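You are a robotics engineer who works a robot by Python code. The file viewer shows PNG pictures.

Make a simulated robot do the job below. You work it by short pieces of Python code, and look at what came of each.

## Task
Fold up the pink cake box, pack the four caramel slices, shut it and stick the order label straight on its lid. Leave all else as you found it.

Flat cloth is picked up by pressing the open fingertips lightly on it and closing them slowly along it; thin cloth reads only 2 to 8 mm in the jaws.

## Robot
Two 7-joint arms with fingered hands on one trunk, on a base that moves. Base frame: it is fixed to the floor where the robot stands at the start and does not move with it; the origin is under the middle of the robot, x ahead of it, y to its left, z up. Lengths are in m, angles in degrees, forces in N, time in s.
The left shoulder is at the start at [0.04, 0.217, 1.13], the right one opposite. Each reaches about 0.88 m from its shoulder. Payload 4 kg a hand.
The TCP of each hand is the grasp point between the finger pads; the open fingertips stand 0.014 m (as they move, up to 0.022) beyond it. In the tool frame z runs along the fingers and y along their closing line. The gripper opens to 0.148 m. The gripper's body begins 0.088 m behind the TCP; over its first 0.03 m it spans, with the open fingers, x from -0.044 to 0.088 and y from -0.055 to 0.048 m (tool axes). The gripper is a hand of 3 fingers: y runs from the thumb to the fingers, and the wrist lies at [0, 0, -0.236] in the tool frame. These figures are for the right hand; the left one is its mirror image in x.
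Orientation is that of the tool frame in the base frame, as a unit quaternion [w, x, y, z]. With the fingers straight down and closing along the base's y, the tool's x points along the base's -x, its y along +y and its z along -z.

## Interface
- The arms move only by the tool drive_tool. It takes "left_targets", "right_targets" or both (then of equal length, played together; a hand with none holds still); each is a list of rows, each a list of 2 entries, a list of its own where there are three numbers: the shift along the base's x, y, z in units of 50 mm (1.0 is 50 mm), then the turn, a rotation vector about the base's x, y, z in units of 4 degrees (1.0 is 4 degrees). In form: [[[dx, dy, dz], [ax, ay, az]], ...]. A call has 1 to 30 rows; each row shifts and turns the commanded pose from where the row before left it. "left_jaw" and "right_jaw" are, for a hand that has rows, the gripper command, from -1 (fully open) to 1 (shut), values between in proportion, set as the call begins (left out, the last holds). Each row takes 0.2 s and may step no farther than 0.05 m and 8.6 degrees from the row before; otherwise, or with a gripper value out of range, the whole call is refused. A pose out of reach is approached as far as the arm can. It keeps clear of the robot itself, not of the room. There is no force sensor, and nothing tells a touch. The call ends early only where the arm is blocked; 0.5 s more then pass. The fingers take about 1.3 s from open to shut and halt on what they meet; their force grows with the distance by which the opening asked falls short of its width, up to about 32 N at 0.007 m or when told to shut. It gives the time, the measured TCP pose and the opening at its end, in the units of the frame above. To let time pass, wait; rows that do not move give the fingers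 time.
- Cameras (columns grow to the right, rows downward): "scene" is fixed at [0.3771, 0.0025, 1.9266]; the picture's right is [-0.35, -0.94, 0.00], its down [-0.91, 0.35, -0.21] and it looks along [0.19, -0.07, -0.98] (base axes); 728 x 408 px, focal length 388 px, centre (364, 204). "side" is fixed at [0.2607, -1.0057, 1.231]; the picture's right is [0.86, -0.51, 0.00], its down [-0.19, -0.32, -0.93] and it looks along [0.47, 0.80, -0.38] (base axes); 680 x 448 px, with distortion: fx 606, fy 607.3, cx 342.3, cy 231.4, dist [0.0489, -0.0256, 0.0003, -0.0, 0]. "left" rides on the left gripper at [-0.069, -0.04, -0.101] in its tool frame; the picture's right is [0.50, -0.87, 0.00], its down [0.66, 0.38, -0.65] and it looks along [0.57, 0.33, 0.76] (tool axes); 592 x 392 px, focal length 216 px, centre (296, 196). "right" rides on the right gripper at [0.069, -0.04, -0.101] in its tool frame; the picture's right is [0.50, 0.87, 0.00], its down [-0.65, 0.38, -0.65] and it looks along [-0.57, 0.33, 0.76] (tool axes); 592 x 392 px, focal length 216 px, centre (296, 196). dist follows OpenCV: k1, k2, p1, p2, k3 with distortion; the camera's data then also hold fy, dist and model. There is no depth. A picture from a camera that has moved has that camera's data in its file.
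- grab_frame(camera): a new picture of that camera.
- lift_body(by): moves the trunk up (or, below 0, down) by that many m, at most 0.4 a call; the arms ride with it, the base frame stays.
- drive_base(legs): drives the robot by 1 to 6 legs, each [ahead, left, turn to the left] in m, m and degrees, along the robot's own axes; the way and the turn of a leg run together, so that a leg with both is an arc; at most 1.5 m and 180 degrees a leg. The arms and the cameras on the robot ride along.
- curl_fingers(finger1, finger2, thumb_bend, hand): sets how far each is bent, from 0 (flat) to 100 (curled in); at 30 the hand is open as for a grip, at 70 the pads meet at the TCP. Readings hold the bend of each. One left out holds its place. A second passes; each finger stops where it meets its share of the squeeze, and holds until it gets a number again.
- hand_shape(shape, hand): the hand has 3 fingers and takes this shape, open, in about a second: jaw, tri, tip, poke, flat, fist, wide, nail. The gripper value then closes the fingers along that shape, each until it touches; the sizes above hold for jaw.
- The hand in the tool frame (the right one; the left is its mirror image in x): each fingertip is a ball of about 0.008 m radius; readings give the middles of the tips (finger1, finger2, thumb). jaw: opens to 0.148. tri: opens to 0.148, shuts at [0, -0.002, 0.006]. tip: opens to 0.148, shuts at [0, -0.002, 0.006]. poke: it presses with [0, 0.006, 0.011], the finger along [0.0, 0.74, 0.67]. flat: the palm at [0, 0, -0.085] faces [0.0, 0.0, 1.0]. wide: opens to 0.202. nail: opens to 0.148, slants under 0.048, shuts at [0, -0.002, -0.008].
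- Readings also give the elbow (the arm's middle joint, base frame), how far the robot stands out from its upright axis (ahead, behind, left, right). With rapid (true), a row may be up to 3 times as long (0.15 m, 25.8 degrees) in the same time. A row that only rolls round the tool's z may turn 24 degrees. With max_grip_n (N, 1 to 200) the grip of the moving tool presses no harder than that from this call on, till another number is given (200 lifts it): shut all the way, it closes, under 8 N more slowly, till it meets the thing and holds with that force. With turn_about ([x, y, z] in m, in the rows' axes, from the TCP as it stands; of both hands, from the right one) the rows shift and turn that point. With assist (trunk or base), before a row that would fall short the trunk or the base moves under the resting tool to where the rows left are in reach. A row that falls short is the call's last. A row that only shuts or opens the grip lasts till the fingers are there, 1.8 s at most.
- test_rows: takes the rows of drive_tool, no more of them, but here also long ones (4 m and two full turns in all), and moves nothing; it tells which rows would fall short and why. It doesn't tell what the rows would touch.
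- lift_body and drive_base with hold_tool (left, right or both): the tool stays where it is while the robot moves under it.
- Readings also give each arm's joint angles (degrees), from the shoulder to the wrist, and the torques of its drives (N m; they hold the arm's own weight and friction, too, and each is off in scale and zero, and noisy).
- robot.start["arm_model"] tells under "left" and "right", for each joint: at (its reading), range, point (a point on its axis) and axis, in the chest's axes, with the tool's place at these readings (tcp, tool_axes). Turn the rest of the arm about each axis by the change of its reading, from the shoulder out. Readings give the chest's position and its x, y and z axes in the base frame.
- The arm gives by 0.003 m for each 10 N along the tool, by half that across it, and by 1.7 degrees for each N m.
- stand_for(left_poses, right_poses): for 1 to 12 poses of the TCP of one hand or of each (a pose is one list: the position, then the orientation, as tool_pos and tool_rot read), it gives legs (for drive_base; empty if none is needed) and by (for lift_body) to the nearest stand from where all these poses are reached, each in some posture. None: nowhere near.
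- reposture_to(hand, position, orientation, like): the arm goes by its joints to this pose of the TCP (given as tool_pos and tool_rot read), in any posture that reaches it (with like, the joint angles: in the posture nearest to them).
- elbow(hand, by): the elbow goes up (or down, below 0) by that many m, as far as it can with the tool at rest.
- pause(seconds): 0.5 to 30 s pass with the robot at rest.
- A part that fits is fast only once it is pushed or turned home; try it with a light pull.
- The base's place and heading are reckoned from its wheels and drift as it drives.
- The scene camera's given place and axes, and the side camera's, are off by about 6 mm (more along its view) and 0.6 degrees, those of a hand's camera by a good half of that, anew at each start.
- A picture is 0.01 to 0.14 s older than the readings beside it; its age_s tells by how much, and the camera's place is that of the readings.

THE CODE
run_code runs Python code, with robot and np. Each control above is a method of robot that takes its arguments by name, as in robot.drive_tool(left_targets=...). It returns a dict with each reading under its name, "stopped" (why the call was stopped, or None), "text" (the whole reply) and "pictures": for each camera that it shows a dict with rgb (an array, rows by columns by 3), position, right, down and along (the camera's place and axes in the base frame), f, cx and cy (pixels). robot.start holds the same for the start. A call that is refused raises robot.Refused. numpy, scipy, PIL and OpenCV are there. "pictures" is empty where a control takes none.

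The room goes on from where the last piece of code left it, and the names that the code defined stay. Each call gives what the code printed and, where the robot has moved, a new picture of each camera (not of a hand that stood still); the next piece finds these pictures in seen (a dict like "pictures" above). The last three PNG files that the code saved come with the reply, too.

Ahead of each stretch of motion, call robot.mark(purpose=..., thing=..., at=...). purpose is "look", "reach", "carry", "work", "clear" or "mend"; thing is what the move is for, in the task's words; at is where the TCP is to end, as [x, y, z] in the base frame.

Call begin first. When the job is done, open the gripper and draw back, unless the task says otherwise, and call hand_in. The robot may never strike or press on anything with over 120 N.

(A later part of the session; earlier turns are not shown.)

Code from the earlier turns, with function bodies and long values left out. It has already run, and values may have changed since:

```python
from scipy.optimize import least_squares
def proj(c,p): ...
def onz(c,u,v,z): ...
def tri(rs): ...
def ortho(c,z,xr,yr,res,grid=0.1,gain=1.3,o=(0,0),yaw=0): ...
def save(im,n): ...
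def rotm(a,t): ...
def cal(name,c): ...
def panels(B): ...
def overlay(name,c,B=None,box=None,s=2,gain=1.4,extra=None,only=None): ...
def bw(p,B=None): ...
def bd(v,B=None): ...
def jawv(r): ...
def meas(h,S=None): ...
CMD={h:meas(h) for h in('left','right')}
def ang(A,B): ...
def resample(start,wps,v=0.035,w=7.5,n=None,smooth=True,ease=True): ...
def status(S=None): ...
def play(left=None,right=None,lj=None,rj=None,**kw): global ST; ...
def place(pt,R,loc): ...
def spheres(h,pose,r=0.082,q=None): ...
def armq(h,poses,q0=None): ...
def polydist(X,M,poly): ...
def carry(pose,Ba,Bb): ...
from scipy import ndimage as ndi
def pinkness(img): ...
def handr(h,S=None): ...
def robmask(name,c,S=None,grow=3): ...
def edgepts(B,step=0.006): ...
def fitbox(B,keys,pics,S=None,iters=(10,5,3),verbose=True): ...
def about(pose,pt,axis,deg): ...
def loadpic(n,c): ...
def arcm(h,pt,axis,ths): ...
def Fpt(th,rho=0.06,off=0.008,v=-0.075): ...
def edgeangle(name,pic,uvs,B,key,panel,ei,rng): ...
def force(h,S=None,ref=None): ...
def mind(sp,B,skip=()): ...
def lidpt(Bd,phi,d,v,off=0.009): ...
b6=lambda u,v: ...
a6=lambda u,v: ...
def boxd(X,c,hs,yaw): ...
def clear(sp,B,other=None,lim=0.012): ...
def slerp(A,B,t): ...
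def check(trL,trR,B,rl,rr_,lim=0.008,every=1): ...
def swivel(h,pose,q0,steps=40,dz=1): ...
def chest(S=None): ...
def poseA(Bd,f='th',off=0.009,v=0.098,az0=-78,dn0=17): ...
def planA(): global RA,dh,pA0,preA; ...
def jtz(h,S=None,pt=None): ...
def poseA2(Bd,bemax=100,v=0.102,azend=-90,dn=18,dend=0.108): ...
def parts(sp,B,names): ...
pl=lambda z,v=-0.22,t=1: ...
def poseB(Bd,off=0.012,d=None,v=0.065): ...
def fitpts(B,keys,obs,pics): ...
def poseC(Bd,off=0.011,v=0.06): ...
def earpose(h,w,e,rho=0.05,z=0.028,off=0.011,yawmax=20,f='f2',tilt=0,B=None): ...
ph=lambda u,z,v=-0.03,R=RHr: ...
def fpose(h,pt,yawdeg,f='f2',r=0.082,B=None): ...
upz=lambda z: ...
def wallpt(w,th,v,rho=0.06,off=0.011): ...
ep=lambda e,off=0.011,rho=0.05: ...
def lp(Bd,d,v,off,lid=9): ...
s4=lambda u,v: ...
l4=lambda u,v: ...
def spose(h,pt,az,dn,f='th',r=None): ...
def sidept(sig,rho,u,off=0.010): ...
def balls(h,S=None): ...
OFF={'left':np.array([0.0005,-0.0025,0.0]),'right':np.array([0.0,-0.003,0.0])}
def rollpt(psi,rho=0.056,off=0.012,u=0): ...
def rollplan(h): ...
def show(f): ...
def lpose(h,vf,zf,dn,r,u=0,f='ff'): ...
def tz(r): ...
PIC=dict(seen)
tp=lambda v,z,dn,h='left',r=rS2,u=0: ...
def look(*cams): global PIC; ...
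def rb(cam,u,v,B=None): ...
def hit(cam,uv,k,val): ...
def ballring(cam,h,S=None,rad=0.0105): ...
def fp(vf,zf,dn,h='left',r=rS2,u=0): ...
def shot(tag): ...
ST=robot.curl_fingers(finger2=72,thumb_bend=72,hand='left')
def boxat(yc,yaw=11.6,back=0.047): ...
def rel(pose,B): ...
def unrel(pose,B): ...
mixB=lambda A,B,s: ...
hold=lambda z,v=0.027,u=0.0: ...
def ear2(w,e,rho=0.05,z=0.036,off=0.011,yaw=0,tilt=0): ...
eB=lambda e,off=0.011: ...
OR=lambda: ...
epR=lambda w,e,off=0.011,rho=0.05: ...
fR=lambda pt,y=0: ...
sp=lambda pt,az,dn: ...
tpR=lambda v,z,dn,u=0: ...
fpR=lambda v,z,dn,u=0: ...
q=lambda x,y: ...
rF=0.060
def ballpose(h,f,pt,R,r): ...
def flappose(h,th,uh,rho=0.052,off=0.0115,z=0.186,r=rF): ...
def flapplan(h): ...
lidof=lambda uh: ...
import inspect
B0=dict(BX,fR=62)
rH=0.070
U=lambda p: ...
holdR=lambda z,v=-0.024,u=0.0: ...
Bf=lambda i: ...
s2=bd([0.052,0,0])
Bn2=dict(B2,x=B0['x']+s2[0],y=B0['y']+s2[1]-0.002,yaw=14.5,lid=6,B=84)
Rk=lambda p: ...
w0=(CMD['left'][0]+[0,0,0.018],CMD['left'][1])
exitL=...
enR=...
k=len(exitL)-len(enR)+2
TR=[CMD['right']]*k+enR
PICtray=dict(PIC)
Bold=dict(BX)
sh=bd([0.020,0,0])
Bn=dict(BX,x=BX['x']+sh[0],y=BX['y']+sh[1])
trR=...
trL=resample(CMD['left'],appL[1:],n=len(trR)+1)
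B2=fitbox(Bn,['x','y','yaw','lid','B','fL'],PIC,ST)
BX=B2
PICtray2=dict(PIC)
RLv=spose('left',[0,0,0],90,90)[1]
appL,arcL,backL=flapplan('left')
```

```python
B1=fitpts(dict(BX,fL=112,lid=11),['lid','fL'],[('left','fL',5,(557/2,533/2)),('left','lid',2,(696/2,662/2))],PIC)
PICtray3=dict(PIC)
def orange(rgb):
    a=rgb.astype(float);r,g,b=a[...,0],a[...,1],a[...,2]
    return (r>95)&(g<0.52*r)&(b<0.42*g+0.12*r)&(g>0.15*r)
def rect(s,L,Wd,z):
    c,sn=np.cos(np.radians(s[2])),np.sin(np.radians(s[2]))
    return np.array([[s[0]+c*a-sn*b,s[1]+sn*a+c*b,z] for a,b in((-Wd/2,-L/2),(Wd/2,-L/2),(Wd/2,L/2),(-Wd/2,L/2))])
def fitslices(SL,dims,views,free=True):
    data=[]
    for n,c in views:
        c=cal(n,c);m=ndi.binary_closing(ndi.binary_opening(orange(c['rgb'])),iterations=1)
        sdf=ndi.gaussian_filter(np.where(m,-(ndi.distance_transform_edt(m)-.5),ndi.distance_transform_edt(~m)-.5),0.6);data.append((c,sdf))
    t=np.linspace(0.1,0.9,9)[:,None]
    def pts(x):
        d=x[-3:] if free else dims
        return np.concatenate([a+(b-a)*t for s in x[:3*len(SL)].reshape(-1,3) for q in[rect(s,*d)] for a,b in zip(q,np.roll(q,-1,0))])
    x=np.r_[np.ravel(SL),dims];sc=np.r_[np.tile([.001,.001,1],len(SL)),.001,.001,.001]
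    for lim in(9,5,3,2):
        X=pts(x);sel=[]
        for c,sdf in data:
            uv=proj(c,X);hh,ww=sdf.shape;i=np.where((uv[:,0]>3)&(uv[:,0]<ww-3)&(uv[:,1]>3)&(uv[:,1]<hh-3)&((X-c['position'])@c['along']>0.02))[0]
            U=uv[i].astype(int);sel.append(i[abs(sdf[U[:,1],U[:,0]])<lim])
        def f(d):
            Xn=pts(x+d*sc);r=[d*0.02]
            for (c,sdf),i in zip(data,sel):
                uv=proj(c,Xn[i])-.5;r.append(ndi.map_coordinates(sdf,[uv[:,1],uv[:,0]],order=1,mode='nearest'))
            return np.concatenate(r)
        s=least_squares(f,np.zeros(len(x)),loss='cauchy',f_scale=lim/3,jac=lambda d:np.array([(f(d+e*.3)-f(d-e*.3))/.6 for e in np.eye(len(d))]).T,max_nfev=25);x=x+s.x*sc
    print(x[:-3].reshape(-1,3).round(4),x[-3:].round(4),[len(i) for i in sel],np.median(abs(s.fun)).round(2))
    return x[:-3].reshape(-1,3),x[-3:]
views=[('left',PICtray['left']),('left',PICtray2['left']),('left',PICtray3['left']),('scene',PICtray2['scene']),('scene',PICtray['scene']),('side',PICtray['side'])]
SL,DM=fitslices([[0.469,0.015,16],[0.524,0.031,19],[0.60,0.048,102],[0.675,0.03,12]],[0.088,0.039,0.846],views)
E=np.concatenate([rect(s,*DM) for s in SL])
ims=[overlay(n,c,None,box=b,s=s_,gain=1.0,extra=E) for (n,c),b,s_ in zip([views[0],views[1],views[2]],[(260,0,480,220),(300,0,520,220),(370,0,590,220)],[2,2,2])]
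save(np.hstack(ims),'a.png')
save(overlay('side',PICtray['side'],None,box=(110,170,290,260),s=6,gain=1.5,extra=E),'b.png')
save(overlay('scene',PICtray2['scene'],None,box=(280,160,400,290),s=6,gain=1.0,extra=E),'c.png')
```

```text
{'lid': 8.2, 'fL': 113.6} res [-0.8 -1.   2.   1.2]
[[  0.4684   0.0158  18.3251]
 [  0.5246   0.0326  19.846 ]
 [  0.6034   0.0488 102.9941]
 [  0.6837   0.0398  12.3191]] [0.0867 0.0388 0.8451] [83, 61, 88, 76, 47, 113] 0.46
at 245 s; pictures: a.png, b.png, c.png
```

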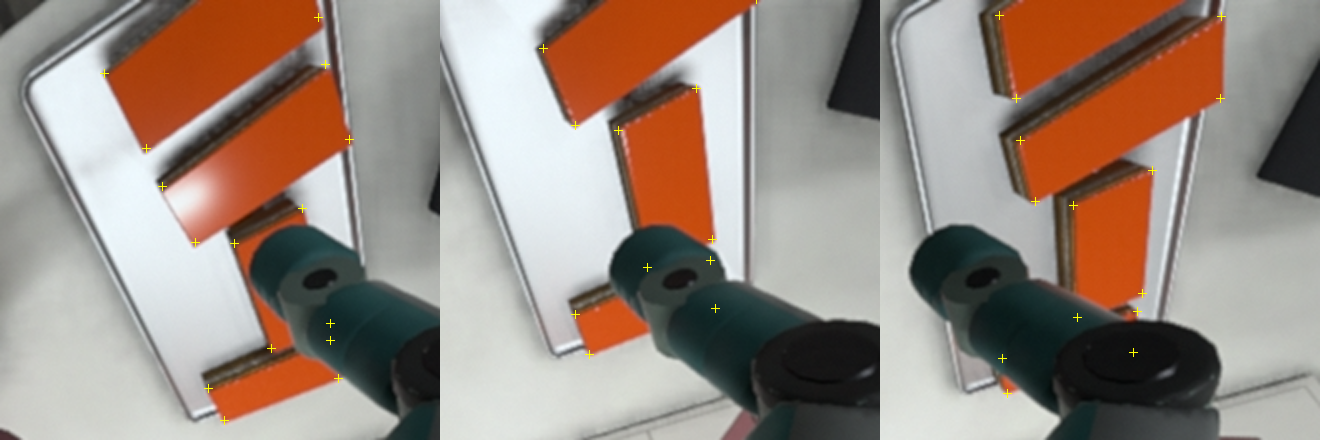

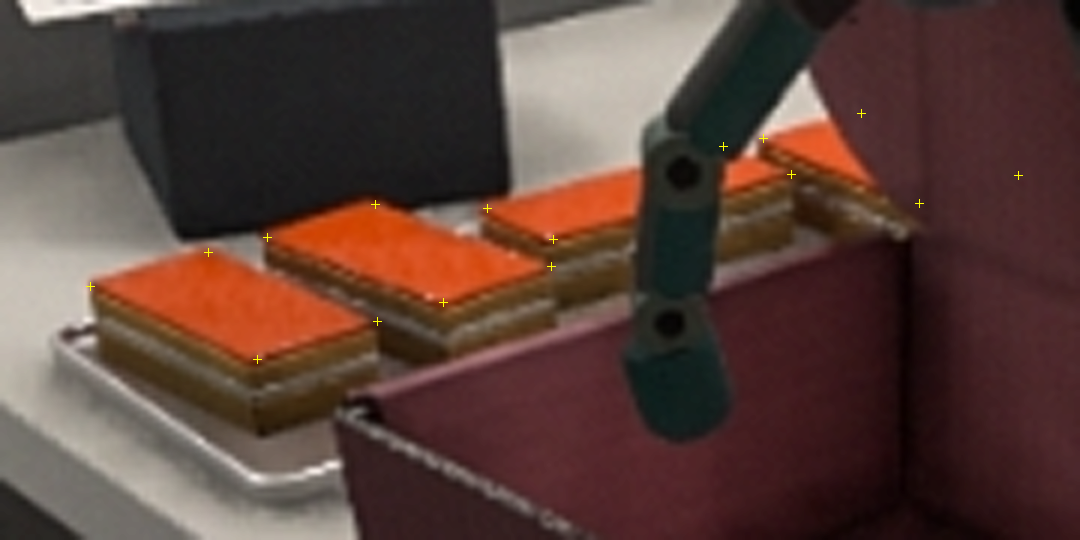

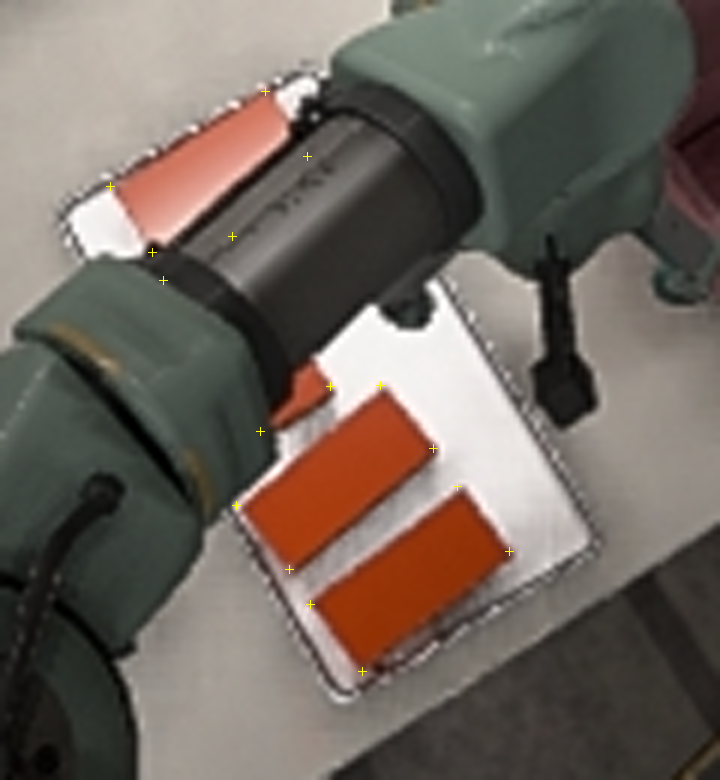

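```python
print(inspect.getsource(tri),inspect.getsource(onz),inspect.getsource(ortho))
cs=cal('scene',PICtray2['scene']);cl=cal('left',PICtray['left']);cd=cal('side',PICtray['side']);cl3=cal('left',PICtray3['left'])
for nm,uv in dict(FR=(603,548),FL=(338,709),BL=(52,220),BR=(320,62)).items(): print(nm,onz(cs,(280+uv[0]/6,160+uv[1]/6),0.826).round(4))
for z in(0.822,0.826,0.830):
    print(z,'left',onz(cl,(538/2,82/2),z).round(4),onz(cl,(712/2,422/2),z).round(4),'l3',onz(cl3,(748/2,18/2),z).round(4),onz(cl3,(820/2,394/2),z).round(4),'side',onz(cd,(110+258/6,170+492/6),z).round(4),onz(cd,(110+45/6,170+338/6),z).round(4))
rG=0.0369;rO=0.0445
def slpose(c,yaw,tilt=0,dep=0.011):
    "TCP pose for a slice whose bottom centre is c; yaw of its back normal; tilt>0 leans the wrist toward the thumb, slice pivots on its low edge"
    n=np.array([np.cos(np.radians(yaw)),np.sin(np.radians(yaw)),0]);l=np.array([-n[1],n[0],0]);R=np.array([l,n,[0,0,-1]]).T
    P=(np.array(c)+n*0.010+[0,0,0.0255-dep+0.007],R)
    if tilt: P=about(P,np.array(c)-np.sign(tilt)*n*0.0194,l,-tilt)
    return P
def boxdist(X,c,yaw):
    n=np.array([np.cos(np.radians(yaw)),np.sin(np.radians(yaw)),0]);l=np.array([-n[1],n[0],0]);d=X-c
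    q=np.c_[abs(d@n)-0.0194,abs(d@l)-0.0434,abs(d[:,2]-0.0127)-0.0128];return np.linalg.norm(np.maximum(q,0),axis=1)+np.minimum(q.max(1),0)
BX.update(fL=55,fR=60,lid=6.5)
for tilt,u in((0,0.02),(8,0.03),(12,0.034),(16,0.037),(20,0.04)):
  for v in(-0.05,0.05):
    P=slpose(bw([u,v,0]),BX['yaw'],tilt);print('back',tilt,u,v,clear(spheres('left',P,rO),BX,None,0.010))
for tilt,u in((0,-0.012),(-8,-0.022),(-12,-0.026),(-16,-0.030)):
    P=slpose(bw([u,0.05,0]),BX['yaw'],tilt);sp=spheres('left',P,rO);X=np.array([s[1] for s in sp]);r=np.array([s[2] for s in sp])
    print('front',tilt,u,clear(sp,BX,None,0.010),[round(float((boxdist(X,bw([ub,0.05,0]),BX['yaw'])-r).min()*1000)) for ub in(0.035,0.04,0.045,0.05,0.055)])
```

```text
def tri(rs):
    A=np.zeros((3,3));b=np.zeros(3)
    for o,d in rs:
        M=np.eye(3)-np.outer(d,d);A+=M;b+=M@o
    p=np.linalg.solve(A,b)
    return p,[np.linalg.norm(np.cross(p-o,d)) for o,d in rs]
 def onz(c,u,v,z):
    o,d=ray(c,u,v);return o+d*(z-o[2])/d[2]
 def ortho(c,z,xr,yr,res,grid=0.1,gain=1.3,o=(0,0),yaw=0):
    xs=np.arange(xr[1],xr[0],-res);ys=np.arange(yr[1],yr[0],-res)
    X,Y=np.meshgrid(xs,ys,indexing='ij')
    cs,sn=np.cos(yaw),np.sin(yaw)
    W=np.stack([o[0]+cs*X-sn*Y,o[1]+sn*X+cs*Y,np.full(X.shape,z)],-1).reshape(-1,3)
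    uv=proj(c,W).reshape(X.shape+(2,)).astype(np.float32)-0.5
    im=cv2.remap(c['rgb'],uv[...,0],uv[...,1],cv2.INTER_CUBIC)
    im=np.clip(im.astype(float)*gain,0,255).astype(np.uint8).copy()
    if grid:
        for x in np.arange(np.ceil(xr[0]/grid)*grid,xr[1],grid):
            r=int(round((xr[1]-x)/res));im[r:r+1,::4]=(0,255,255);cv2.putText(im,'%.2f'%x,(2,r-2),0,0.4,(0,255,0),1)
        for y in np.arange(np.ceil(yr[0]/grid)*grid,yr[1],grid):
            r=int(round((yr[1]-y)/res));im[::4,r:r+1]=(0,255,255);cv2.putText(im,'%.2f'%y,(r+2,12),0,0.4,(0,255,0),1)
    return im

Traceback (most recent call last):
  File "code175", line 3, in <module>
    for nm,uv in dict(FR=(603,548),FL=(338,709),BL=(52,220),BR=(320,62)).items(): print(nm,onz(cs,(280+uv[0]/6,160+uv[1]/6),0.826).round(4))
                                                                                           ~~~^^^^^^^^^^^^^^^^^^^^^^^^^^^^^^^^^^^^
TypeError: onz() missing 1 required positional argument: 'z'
at 245 s; pictures: none, as the robot has not moved
```

```python
for nm,uv in dict(FR=(603,548),FL=(338,709),BL=(52,220),BR=(320,62)).items(): print(nm,onz(cs,280+uv[0]/6,160+uv[1]/6,0.826).round(4))
for z in(0.822,0.826,0.830):
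    print(z,'left',onz(cl,538/2,82/2,z).round(4),onz(cl,712/2,422/2,z).round(4),'l3',onz(cl3,748/2,18/2,z).round(4),onz(cl3,820/2,394/2,z).round(4),'side',onz(cd,110+258/6,170+492/6,z).round(4),onz(cd,110+45/6,170+338/6,z).round(4))
rG=0.0369;rO=0.0445
def slpose(c,yaw,tilt=0,dep=0.011):
    "TCP pose for a slice whose bottom centre is c; yaw of its back normal; tilt>0 leans the wrist toward the thumb, slice pivots on its low edge"
    n=np.array([np.cos(np.radians(yaw)),np.sin(np.radians(yaw)),0]);l=np.array([-n[1],n[0],0]);R=np.array([l,n,[0,0,-1]]).T
    P=(np.array(c)+n*0.010+[0,0,0.0255-dep+0.007],R)
    if tilt: P=about(P,np.array(c)-np.sign(tilt)*n*0.0194,l,-tilt)
    return P
def boxdist(X,c,yaw):
    n=np.array([np.cos(np.radians(yaw)),np.sin(np.radians(yaw)),0]);l=np.array([-n[1],n[0],0]);d=X-c
    q=np.c_[abs(d@n)-0.0194,abs(d@l)-0.0434,abs(d[:,2]-0.0127)-0.0128];return np.linalg.norm(np.maximum(q,0),axis=1)+np.minimum(q.max(1),0)
BX.update(fL=55,fR=60,lid=6.5)
for tilt,u in((0,0.02),(8,0.03),(12,0.034),(16,0.037),(20,0.04)):
  for v in(-0.05,0.05):
    P=slpose(bw([u,v,0]),BX['yaw'],tilt);print('back',tilt,u,v,clear(spheres('left',P,rO),BX,None,0.010))
for tilt,u in((0,-0.012),(-8,-0.022),(-12,-0.026),(-16,-0.030)):
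    P=slpose(bw([u,0.05,0]),BX['yaw'],tilt);sp=spheres('left',P,rO);X=np.array([s[1] for s in sp]);r=np.array([s[2] for s in sp])
    print('front',tilt,u,clear(sp,BX,None,0.010),[round(float((boxdist(X,bw([ub,0.05,0]),BX['yaw'])-r).min()*1000)) for ub in(0.035,0.04,0.045,0.05,0.055)])
print(np.linalg.det(P[1]))
```

```text
FR [ 0.4515 -0.0737  0.826 ]
FL [0.4251 0.0682 0.826 ]
BL [0.6931 0.1198 0.826 ]
BR [ 0.7226 -0.0287  0.826 ]
0.822 left [ 0.4551 -0.0743  0.822 ] [ 0.7304 -0.0221  0.822 ] l3 [ 0.4522 -0.0749  0.822 ] [ 0.7262 -0.0255  0.822 ] side [ 0.4512 -0.069   0.822 ] [0.4257 0.0775 0.822 ]
0.826 left [ 0.4549 -0.0738  0.826 ] [ 0.7262 -0.0224  0.826 ] l3 [ 0.4519 -0.0759  0.826 ] [ 0.7221 -0.0272  0.826 ] side [ 0.4494 -0.0783  0.826 ] [0.424  0.0669 0.826 ]
0.83 left [ 0.4547 -0.0733  0.83  ] [ 0.722  -0.0226  0.83  ] l3 [ 0.4517 -0.0769  0.83  ] [ 0.718  -0.0289  0.83  ] side [ 0.4475 -0.0875  0.83  ] [0.4224 0.0562 0.83  ]
back 0 0.02 -0.05 {'base': 'f12 4', 'lid': 'wrist 6', 'tuck': 'wrist -1', 'eBR': 'f10 5', 'oR': 'f10 8', 'iR': 'f10 -1', 'table': 'f12 6'}
back 0 0.02 0.05 {'base': 'f12 4', 'lid': 'wrist 6', 'tuck': 'wrist -1', 'eBL': 'f20 5', 'oL': 'f20 8', 'iL': 'f20 -1', 'table': 'f12 6'}
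back 8 0.03 -0.05 {'base': 'th2 1', 'B': 'f21 10', 'eBR': 'f10 5', 'oR': 'f10 8', 'iR': 'f10 -1', 'table': 'th2 4'}
back 8 0.03 0.05 {'base': 'th2 1', 'B': 'f21 10', 'eBL': 'f20 5', 'oL': 'f20 8', 'iL': 'f20 -1', 'table': 'th2 4'}
back 12 0.034 -0.05 {'base': 'th2 -0', 'B': 'f12 8', 'eBR': 'f10 5', 'oR': 'f10 8', 'iR': 'f10 -1', 'table': 'th2 2'}
back 12 0.034 0.05 {'base': 'th2 -0', 'B': 'f12 8', 'eBL': 'f20 5', 'oL': 'f20 8', 'iL': 'f20 -1', 'table': 'th2 2'}
back 16 0.037 -0.05 {'base': 'th2 -2', 'B': 'f12 7', 'eBR': 'f10 5', 'oR': 'f10 8', 'iR': 'f10 -1', 'table': 'th2 1'}
back 16 0.037 0.05 {'base': 'th2 -2', 'B': 'f12 7', 'eBL': 'f20 5', 'oL': 'f20 8', 'iL': 'f20 -1', 'table': 'th2 1'}
back 20 0.04 -0.05 {'base': 'th2 -3', 'B': 'f12 7', 'eBR': 'f10 5', 'oR': 'f10 9', 'iR': 'f10 -0', 'table': 'th2 -1'}
back 20 0.04 0.05 {'base': 'th2 -3', 'B': 'f12 7', 'eBL': 'f20 5', 'oL': 'f20 9', 'iL': 'f20 -0', 'table': 'th2 -1'}
front 0 -0.012 {'base': 'f12 4', 'F': 'th0 6', 'eBL': 'f20 5', 'oL': 'f20 8', 'iL': 'f20 -1', 'table': 'f12 6'} [-14, -11, -8, -4, 1]
front -8 -0.022 {'base': 'f12 1', 'F': 'th0 6', 'tuck': 'wrist 5', 'eBL': 'f20 5', 'oL': 'f20 8', 'iL': 'f20 -1', 'table': 'f12 4'} [-10, -7, -3, 1, 6]
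front -12 -0.026 {'base': 'f12 0', 'F': 'th1 7', 'lid': 'wrist -3', 'tuck': 'wrist -10', 'eBL': 'f20 5', 'oL': 'f20 8', 'iL': 'f20 -1', 'table': 'f12 3'} [-9, -6, -2, 3, 7]
front -16 -0.03 {'base': 'f12 -1', 'F': 'th1 6', 'lid': 'wrist -17', 'tuck': 'wrist -23', 'eBL': 'f20 5', 'oL': 'f20 8', 'iL': 'f20 -1', 'table': 'f12 2'} [-7, -4, 0, 4, 9]
1.0000000000000002
at 245 s; pictures: none, as the robot has not moved
```

```python
ZS=0.8195
rO=0.042
def spick(i,flip=False,dep=0.010,du=0.,dl=0.):
    yaw=SL[i][2]-(180 if flip else 0);n=np.array([np.cos(np.radians(yaw)),np.sin(np.radians(yaw)),0]);l=np.array([-n[1],n[0],0])
    P=slpose(np.array([SL[i][0],SL[i][1],ZS])+n*du+l*dl,yaw,0,dep);return P
up=lambda P,z:(P[0]+[0,0,z],P[1])
def slclear(P,r,slices):
    sp=spheres('left',P,r);X=np.array([s[1] for s in sp]);rr_=np.array([s[2] for s in sp]);out=[]
    for c,yaw in slices:
        d=boxdist(X,np.array(c),yaw)-rr_;out.append('%s %.1f'%(sp[d.argmin()][0],d.min()*1000))
    return out
tray=lambda idx:[([SL[i][0],SL[i][1],ZS],SL[i][2]) for i in idx]
G=spick(2,True,du=0.0012);print(G[0],slclear(G,rO,tray([1,2,3])))
bl=[flappose('left',100,0.078),flappose('left',82,0.082),flappose('left',62,0.085,off=0.012)]
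w=[ballpose('left','f2',[0.062,0.19,0.18],RLv,rF),up(G,0.10),up(G,0.035)]
TL=bl+resample(bl[-1],w,v=0.034)
wait=holdR(0.185,-0.25,-0.045)
TR=[CMD['right']]*2+resample(CMD['right'],[holdR(0.02,-0.026,0.004),holdR(0.06,-0.025,0.0),holdR(0.112,-0.026,-0.008),holdR(0.135,-0.05,-0.045),holdR(0.16,-0.10,-0.066),holdR(0.18,-0.19,-0.062),wait],v=0.036)
check(TL,TR,lambda i:dict(BX,fL=[100,82,62][i] if i<3 else 55),lambda i:rF if i<3 else 0.05,rH,lim=0.006)
for i in(3,1,0):
    q,e=armq('left',resample(CMD['left'],[spick(i)],v=0.04));print(i,q[-1].round(0),e.max().round(4))
print([j['range'] for j in robot.start['arm_model']['left']['joints']] if 'joints' in robot.start['arm_model']['left'] else robot.start['arm_model']['left'].keys())
```

```text
[0.6059 0.0379 0.842 ] ['f11 1.1', 'th2 2.4', 'f21 1.7']
0 L {'fL': 'f21 -2'} R {'base': 'f12 -11', 'B': 'f22 -3', 'eBR': 'th1 3', 'iR': 'th1 -3', 'table': 'f12 -10'}
1 L {'fL': 'f21 -3'} R {'base': 'f12 -11', 'B': 'f22 -3', 'eBR': 'th1 3', 'iR': 'th1 -3', 'table': 'f12 -10'}
2 L {'fL': 'f21 -3'} R {'B': 'f22 2', 'iR': 'th1 1'}
3 L {} R {'iR': 'th1 2'}
4 L {} R {'iR': 'th2 3'}
11 L {'tray': 'f12 10'} R {}
12 L {'tray': 'f12 10'} R {}
13 L {'tray': 'f12 10'} R {}
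N 14 ik 0.0003 0.0 [ 100.   47. -123.   93.  118.  -76.   -8.] [ 116.   36. -127.   86.  -92.   86.   85.]
3 [  97.   31. -136.   62.  137.  -67.   55.] 0.0001
1 [ 109.   46. -144.  109.  106.  -56.   96.] 0.0001
0 [ 109.   48. -144.  121.   95.  -58.  110.] 0.0001
dict_keys(['at', 'range', 'point', 'axis', 'slides', 'tcp', 'tool_axes'])
at 245 s; pictures: none, as the robot has not moved
```

```python
robot.mark(purpose='clear',thing='left side flap of the cake box lid',at=TL[4][0].tolist())
ok=play(left=TL[:5],right=TR[:5])
robot.mark(purpose='reach',thing='first caramel slice',at=G[0].tolist())
if ok: ok=play(left=TL[5:],right=TR[5:],lj=jawv(rO))
look()
B2=fitbox(BX,['x','y','yaw','lid','B','F','fL','fR'],PIC,ST)
E=np.concatenate([rect(s,*DM) for s in SL])
save(overlay('left',PIC['left'],None,s=2,gain=1.1,extra=np.r_[E,balls('left')]),'o_l.png')
save(overlay('side',PIC['side'],B2,box=(120,40,460,400),s=3,gain=1.6),'o_side.png')
status()
```

```text
{'x': (0.5785, 0.0003), 'y': (-0.2884, 0.0002), 'yaw': (13.3, 0.1), 'lid': (3.4, 0.4), 'B': (85.6, 0.3), 'F': (84.6, 0.4), 'fL': (75.4, 3.1), 'fR': (60.8, 1.1)} [336, 306, 46, 134] med 0.55
t 250.3 stopped: None
left pos [0.6039 0.0408 0.8784] err mm [-2.   2.9  1.4] deg 0.3 open 0.0672 bend [52.0, 52.0, 52.0] 
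   q [101.0, 48.4, -123.5, 95.3, 116.9, -76.1, -7.1] tq [15.58, -2.11, 5.97, -0.84, -0.05, -0.2, 0.03] 
   tips(box) [[0.075, 0.2919, 0.0526], [0.1476, 0.2907, 0.0525], [0.1124, 0.3538, 0.0521]]
right pos [ 0.5902 -0.5415  1.0137] err mm [-1.5  4.9  2.7] deg 0.3 open 0.1254 bend [37.0, 36.0, 36.0] 
   q [117.0, 37.0, -126.2, 89.5, -92.8, 86.0, 88.0] tq [16.85, -1.47, 5.56, -1.28, -0.22, 0.05, -0.05] 
   tips(box) [[-0.1028, -0.2138, 0.1881], [0.0177, -0.2133, 0.1881], [-0.0428, -0.3192, 0.188]]
at 250 s; pictures: scene, right, left, side, o_l.png, o_side.png
```

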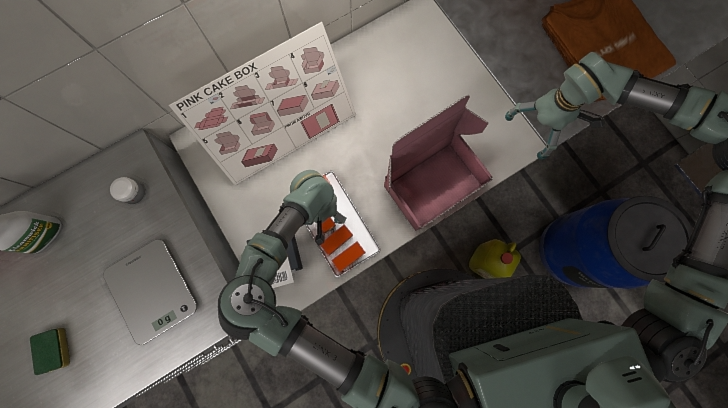

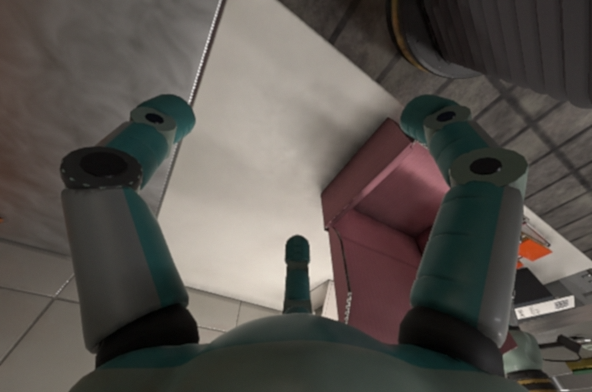

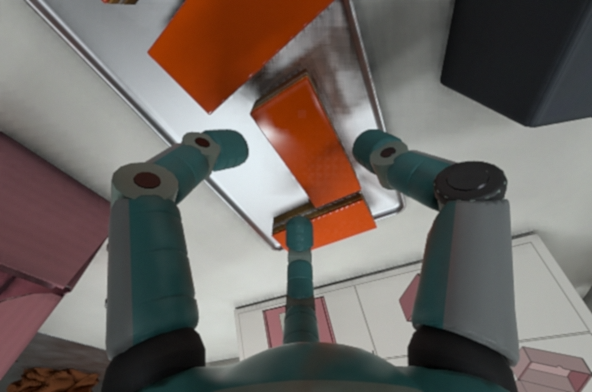

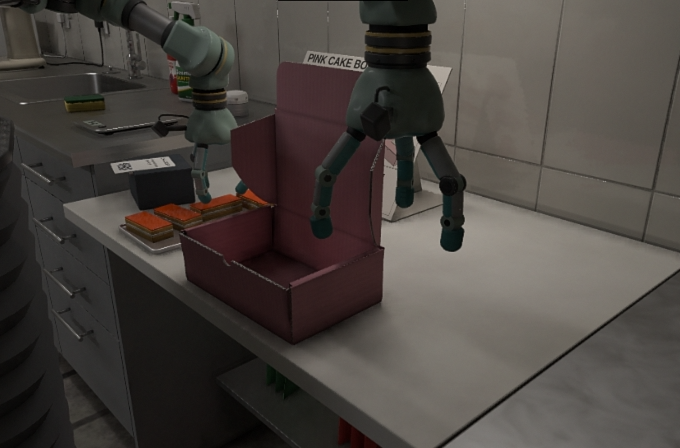

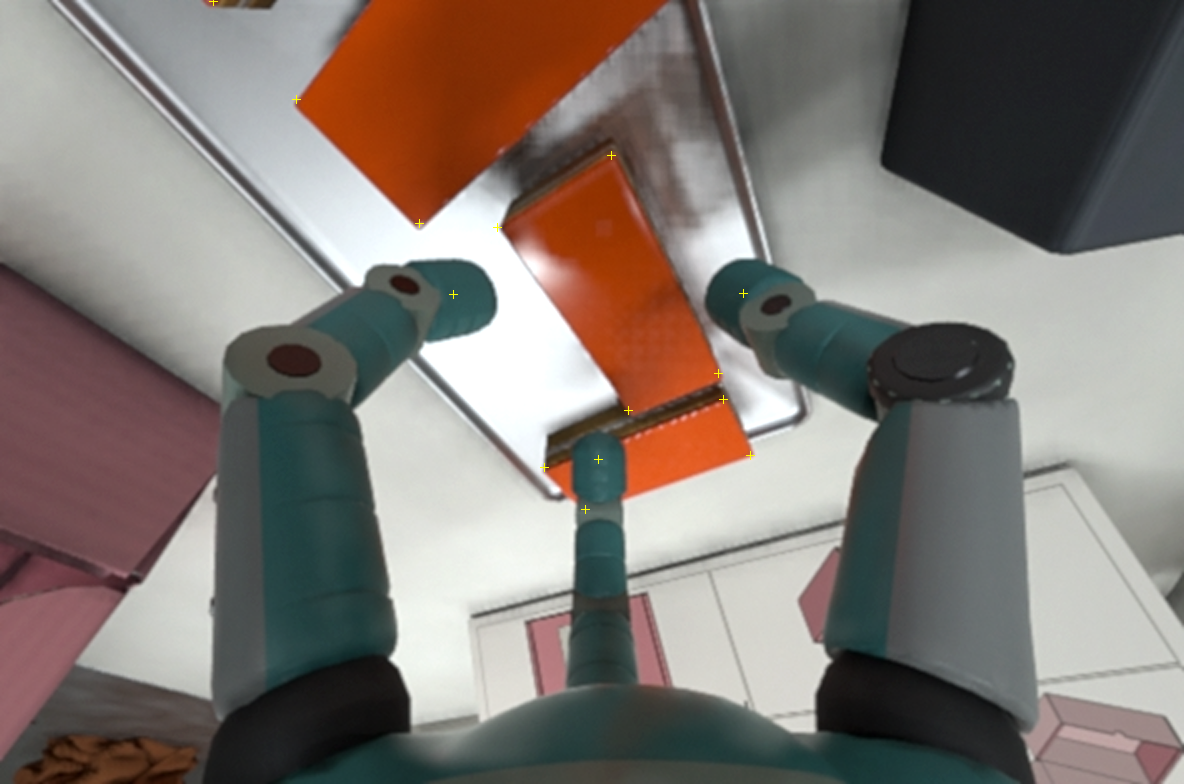

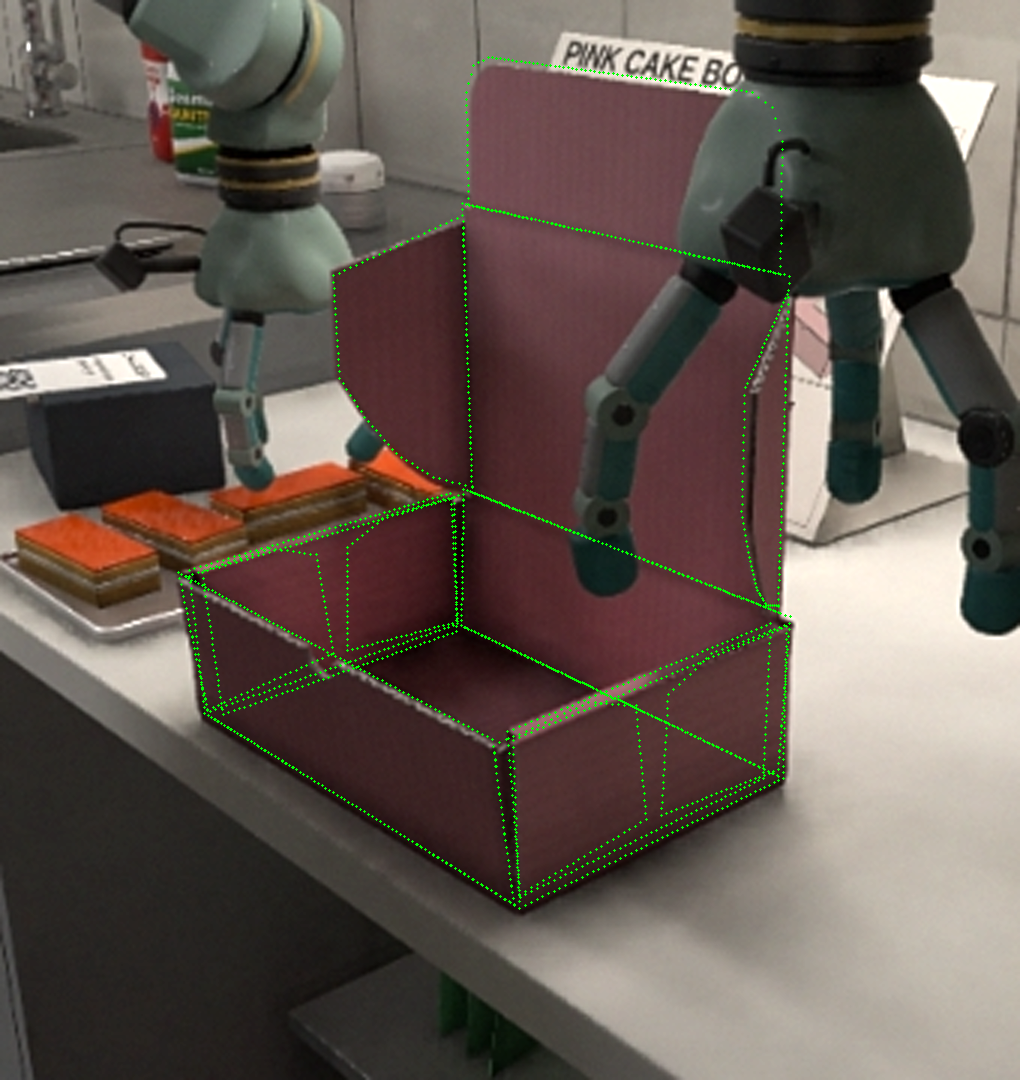

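```python
BX=dict(B2,fL=57)
views.append(('left',PIC['left']));views.append(('left',PIC['left']))
SL,DM=fitslices(SL,DM,views)
err=meas('left')[0]-CMD['left'][0]
G=spick(2,True,du=0.0012);print(slclear(G,rO,tray([1,2,3])))
Gc=(G[0]-err*[1,1,0.7],G[1])
robot.mark(purpose='reach',thing='first caramel slice',at=G[0].tolist())
play(left=[up(Gc,0.022),up(Gc,0.008),Gc])
print('at',(meas('left')[0]-G[0]).round(4),ST['left_bend'])
play(left=[Gc],lj=1,max_grip_n=6)
look('left','side')
save(overlay('left',PIC['left'],None,s=2,gain=1.1,extra=np.r_[np.concatenate([rect(s,*DM) for s in SL]),balls('left')]),'o_l.png')
status()
```

```text
[[  0.4684   0.0164  17.9902]
 [  0.5253   0.0325  19.5544]
 [  0.6036   0.0495 103.7111]
 [  0.6839   0.04    12.821 ]] [0.088  0.0388 0.8449] [85, 59, 89, 76, 47, 113, 74, 74] 0.51
['f11 1.5', 'th2 2.4', 'f21 1.3']
at [-0.0006 -0.0011 -0.001 ] [52.0, 52.0, 52.0]
t 252.7 stopped: None
left pos [0.6056 0.0373 0.8408] err mm [-2.6  1.6 -0.2] deg 0.5 open 0.0539 bend [55.0, 57.0, 54.0] 
   q [95.9, 47.0, -123.0, 92.6, 113.2, -72.3, -7.8] tq [16.84, -1.45, 5.08, -0.32, 0.09, -0.29, -0.02] 
   tips(box) [[0.0704, 0.2927, 0.0151], [0.1282, 0.2953, 0.0144], [0.1004, 0.3495, 0.0149]]
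right pos [ 0.5902 -0.542   1.0133] err mm [-1.5  4.4  2.3] deg 0.3 open 0.1254 bend [37.0, 36.0, 36.0] 
   q [117.0, 37.0, -126.2, 89.6, -92.8, 86.0, 88.0] tq [17.42, -2.02, 5.91, -1.38, -0.09, 0.04, -0.08] 
   tips(box) [[-0.1069, -0.2153, 0.1877], [0.0136, -0.2129, 0.1877], [-0.0453, -0.3198, 0.1876]]
at 253 s; pictures: scene, left, side, o_l.png
```

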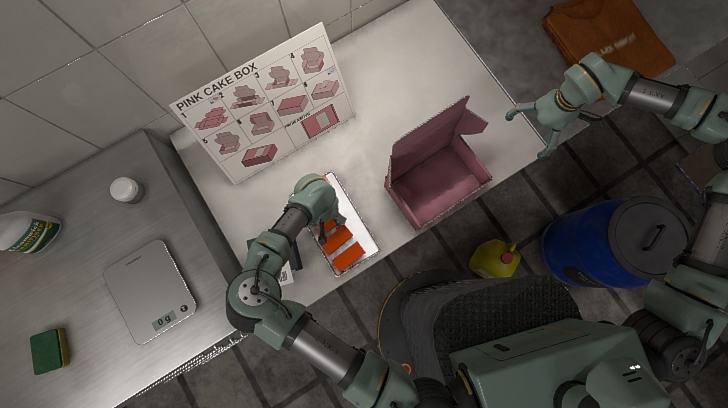

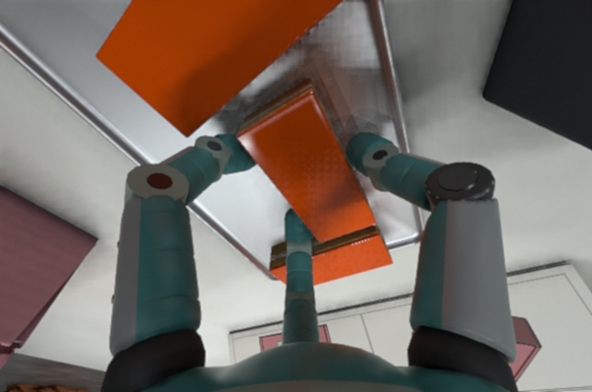

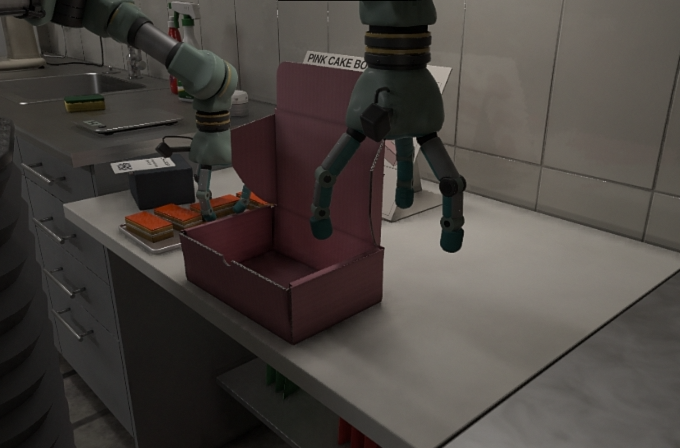

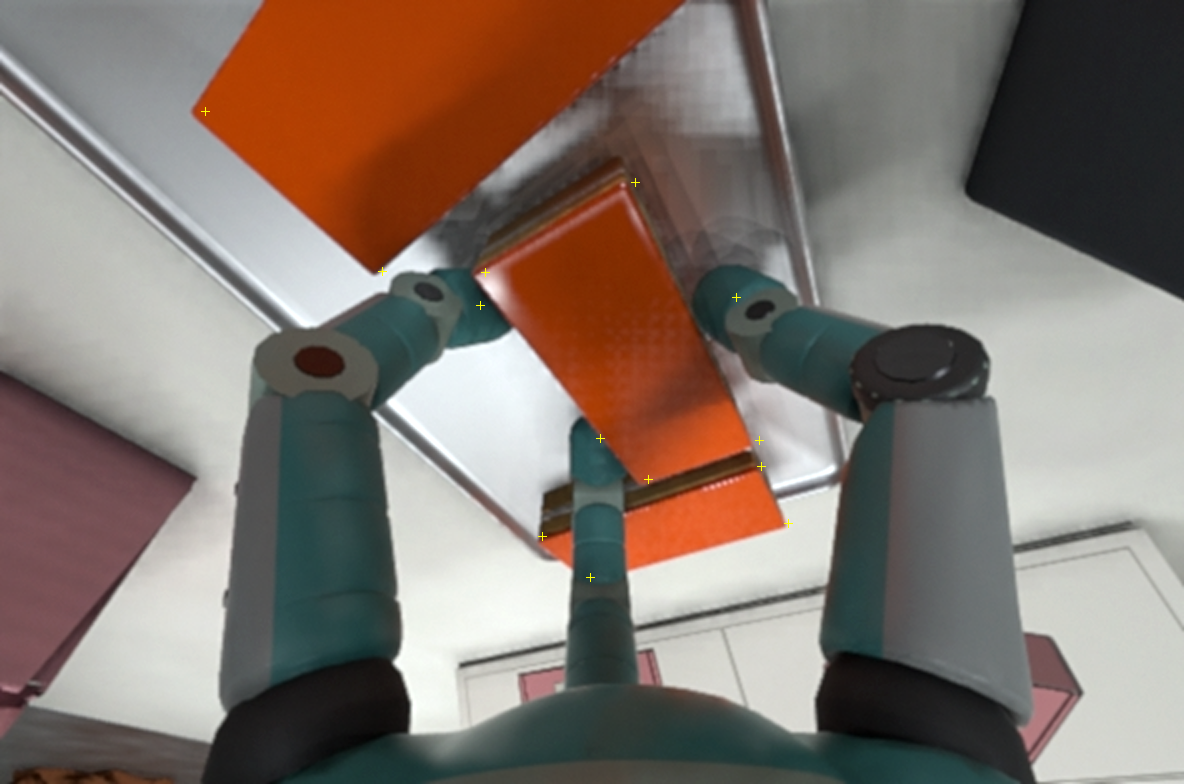

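```python
def inhand(pics,guess):
    "slice top rectangle in the tool frame from left pictures"
    p,R=meas('left');c=cal('left',pics['left'])
    m=ndi.binary_closing(ndi.binary_opening(orange(c['rgb'])),iterations=1)
    sdf=ndi.gaussian_filter(np.where(m,-(ndi.distance_transform_edt(m)-.5),ndi.distance_transform_edt(~m)-.5),0.6)
    t=np.linspace(0.1,0.9,12)[:,None]
    def pts(x):
        q=rect([x[0],x[1],90+x[2]],0.088,0.0388,x[3]);return np.concatenate([a+(b-a)*t for a,b in zip(q,np.roll(q,-1,0))])@R.T+p
    x=np.array(guess,float);sc=np.array([.001,.001,1,.001])
    def f(d):
        uv=proj(c,pts(x+d*sc))-.5;return np.r_[d*[.02,.02,.02,.5],ndi.map_coordinates(sdf,[uv[:,1],uv[:,0]],order=1,mode='nearest')]
    for fs in(3,1):
        s=least_squares(f,np.zeros(4),loss='cauchy',f_scale=fs,jac=lambda d:np.array([(f(d+e*.3)-f(d-e*.3))/.6 for e in np.eye(4)]).T);x=x+s.x*sc
    print('in hand',x.round(4),'med',np.median(abs(s.fun)).round(2));return x
IH=inhand(PIC,[0,-0.010,0,-0.004])
def put(u,v,z=0.0,tilt=0,B=None):
    "TCP pose that has the held slice's bottom centre at box (u,v,z)"
    B=B or BX;yaw=np.radians(B['yaw']);n=np.array([np.cos(yaw),np.sin(yaw),0]);l=np.array([-n[1],n[0],0])
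    R=np.array([l,n,[0,0,-1]]).T@rotm([0,0,1],-np.radians(IH[2]));c=bw([u,v,z],B)
    P=place(c,R,np.array([IH[0],IH[1],IH[3]+0.0255]))
    return about(P,c-np.sign(tilt)*n*0.0194,l,-tilt) if tilt else P
def via(P0,P1,t,pos): 
    return (np.array(pos),slerp(P0[1],P1[1],t))
P0=CMD['left'];PA=put(0.034,-0.045,0.030,10)
w=[up(P0,0.03),via(P0,PA,0.08,P0[0]+[-0.02,-0.005,0.075]),via(P0,PA,0.45,bw([-0.01,0.235,0.135])),via(P0,PA,0.72,bw([-0.042,0.155,0.14])),via(P0,PA,0.95,bw([-0.025,0.05,0.135])),put(0.022,-0.035,0.10,10),put(0.032,-0.045,0.065,10),PA]
TL=resample(P0,w,v=0.032,w=7.5)
check(TL,None,BX,0.036,rH,lim=0.008)
def heldmin(TL,B):
    q=np.concatenate([rect([IH[0],IH[1],90+IH[2]],0.088,0.0388,z) for z in(IH[3],IH[3]+0.0255)]);q=np.concatenate([q,(q+np.roll(q,1,0))/2]);out=[]
    for p,R in TL:
        X=q@R.T+p;d={n:polydist(X,M,poly).min() for n,(qq,M,poly) in panels(B).items()};k=min(d,key=d.get);out.append('%s %.0f'%(k,d[k]*1000))
    print(out)
heldmin(TL,BX)
```

```text
in hand [-0.0003 -0.0105  0.7037 -0.0064] med 0.35
0 L {'tray': 'f12 -5'} R {}
1 L {'tray': 'th2 21'} R {}
N 20 ik 0.0001 0.0002 [ 100.   -6. -128.   71.  122.  -67.  109.] [ 116.   37. -126.   88.  -93.   86.   87.]
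['fL 173', 'fL 161', 'fL 146', 'fL 125', 'fL 105', 'fL 90', 'fL 81', 'oL 67', 'oL 50', 'oL 41', 'F 36', 'F 37', 'oL 36', 'iL 37', 'iL 55', 'lid 63', 'iR 47', 'iR 30', 'iR 26', 'iR 25']
at 253 s; pictures: none, as the robot has not moved
```

```python
src_=inspect.getsource(inhand).replace('[.02,.02,.02,.5]','[.02,.02,.02,6]');exec(src_)
IH=inhand(PIC,[0,-0.010,0,-0.0045])
PA=put(0.034,-0.045,0.030,10)
w[-3:]=[put(0.022,-0.035,0.10,10),put(0.032,-0.045,0.065,10),PA]
TL=resample(P0,w,v=0.032,w=7.5)
robot.mark(purpose='carry',thing='first caramel slice into the cake box',at=put(0.036,-0.045,0,10)[0].tolist())
play(left=TL)
look()
IH2=inhand(PIC,IH)
B2=fitbox(BX,['x','y','yaw','lid','B','fL'],PIC,ST)
save(overlay('left',PIC['left'],B2,s=2,gain=1.5,extra=balls('left')),'o_l.png')
save(overlay('side',PIC['side'],B2,box=(120,40,460,400),s=3,gain=1.6),'o_side.png')
status()
```

```text
in hand [-0.0002 -0.0105  0.7021 -0.0063] med 0.38
in hand [ 0.0356  0.0119 22.2748  0.0527] med 2.03
{'x': (0.5824, 0.0031), 'y': (-0.2855, 0.0028), 'yaw': (9.8, 1.7), 'lid': (0.9, 1.3), 'B': (81.3, 0.8), 'fL': (57.0, 50.0)} [6, 47, 5, 32] med 1.40
t 257.2 stopped: None
left pos [ 0.6267 -0.3206  0.8757] err mm [-1.7  2.   1.6] deg 0.5 open 0.0466 bend [62.0, 62.0, 55.0] 
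   q [100.1, -3.4, -126.0, 74.1, 119.8, -68.5, 111.6] tq [18.33, 0.38, 4.48, -2.61, -0.06, -0.14, -0.11] 
   tips(box) [[0.0524, -0.0632, 0.0544], [0.0535, -0.0224, 0.0516], [0.005, -0.0419, 0.0443]]
right pos [ 0.5897 -0.543   1.0114] err mm [-2.   3.4  0.4] deg 0.2 open 0.1254 bend [37.0, 36.0, 36.0] 
   q [117.3, 37.0, -126.2, 89.6, -92.7, 86.2, 88.0] tq [16.54, -1.75, 5.51, -1.48, -0.05, 0.09, -0.07] 
   tips(box) [[-0.1076, -0.2162, 0.1859], [0.0129, -0.2138, 0.1859], [-0.046, -0.3206, 0.1855]]
at 257 s; pictures: scene, left, side, o_l.png, o_side.png
```

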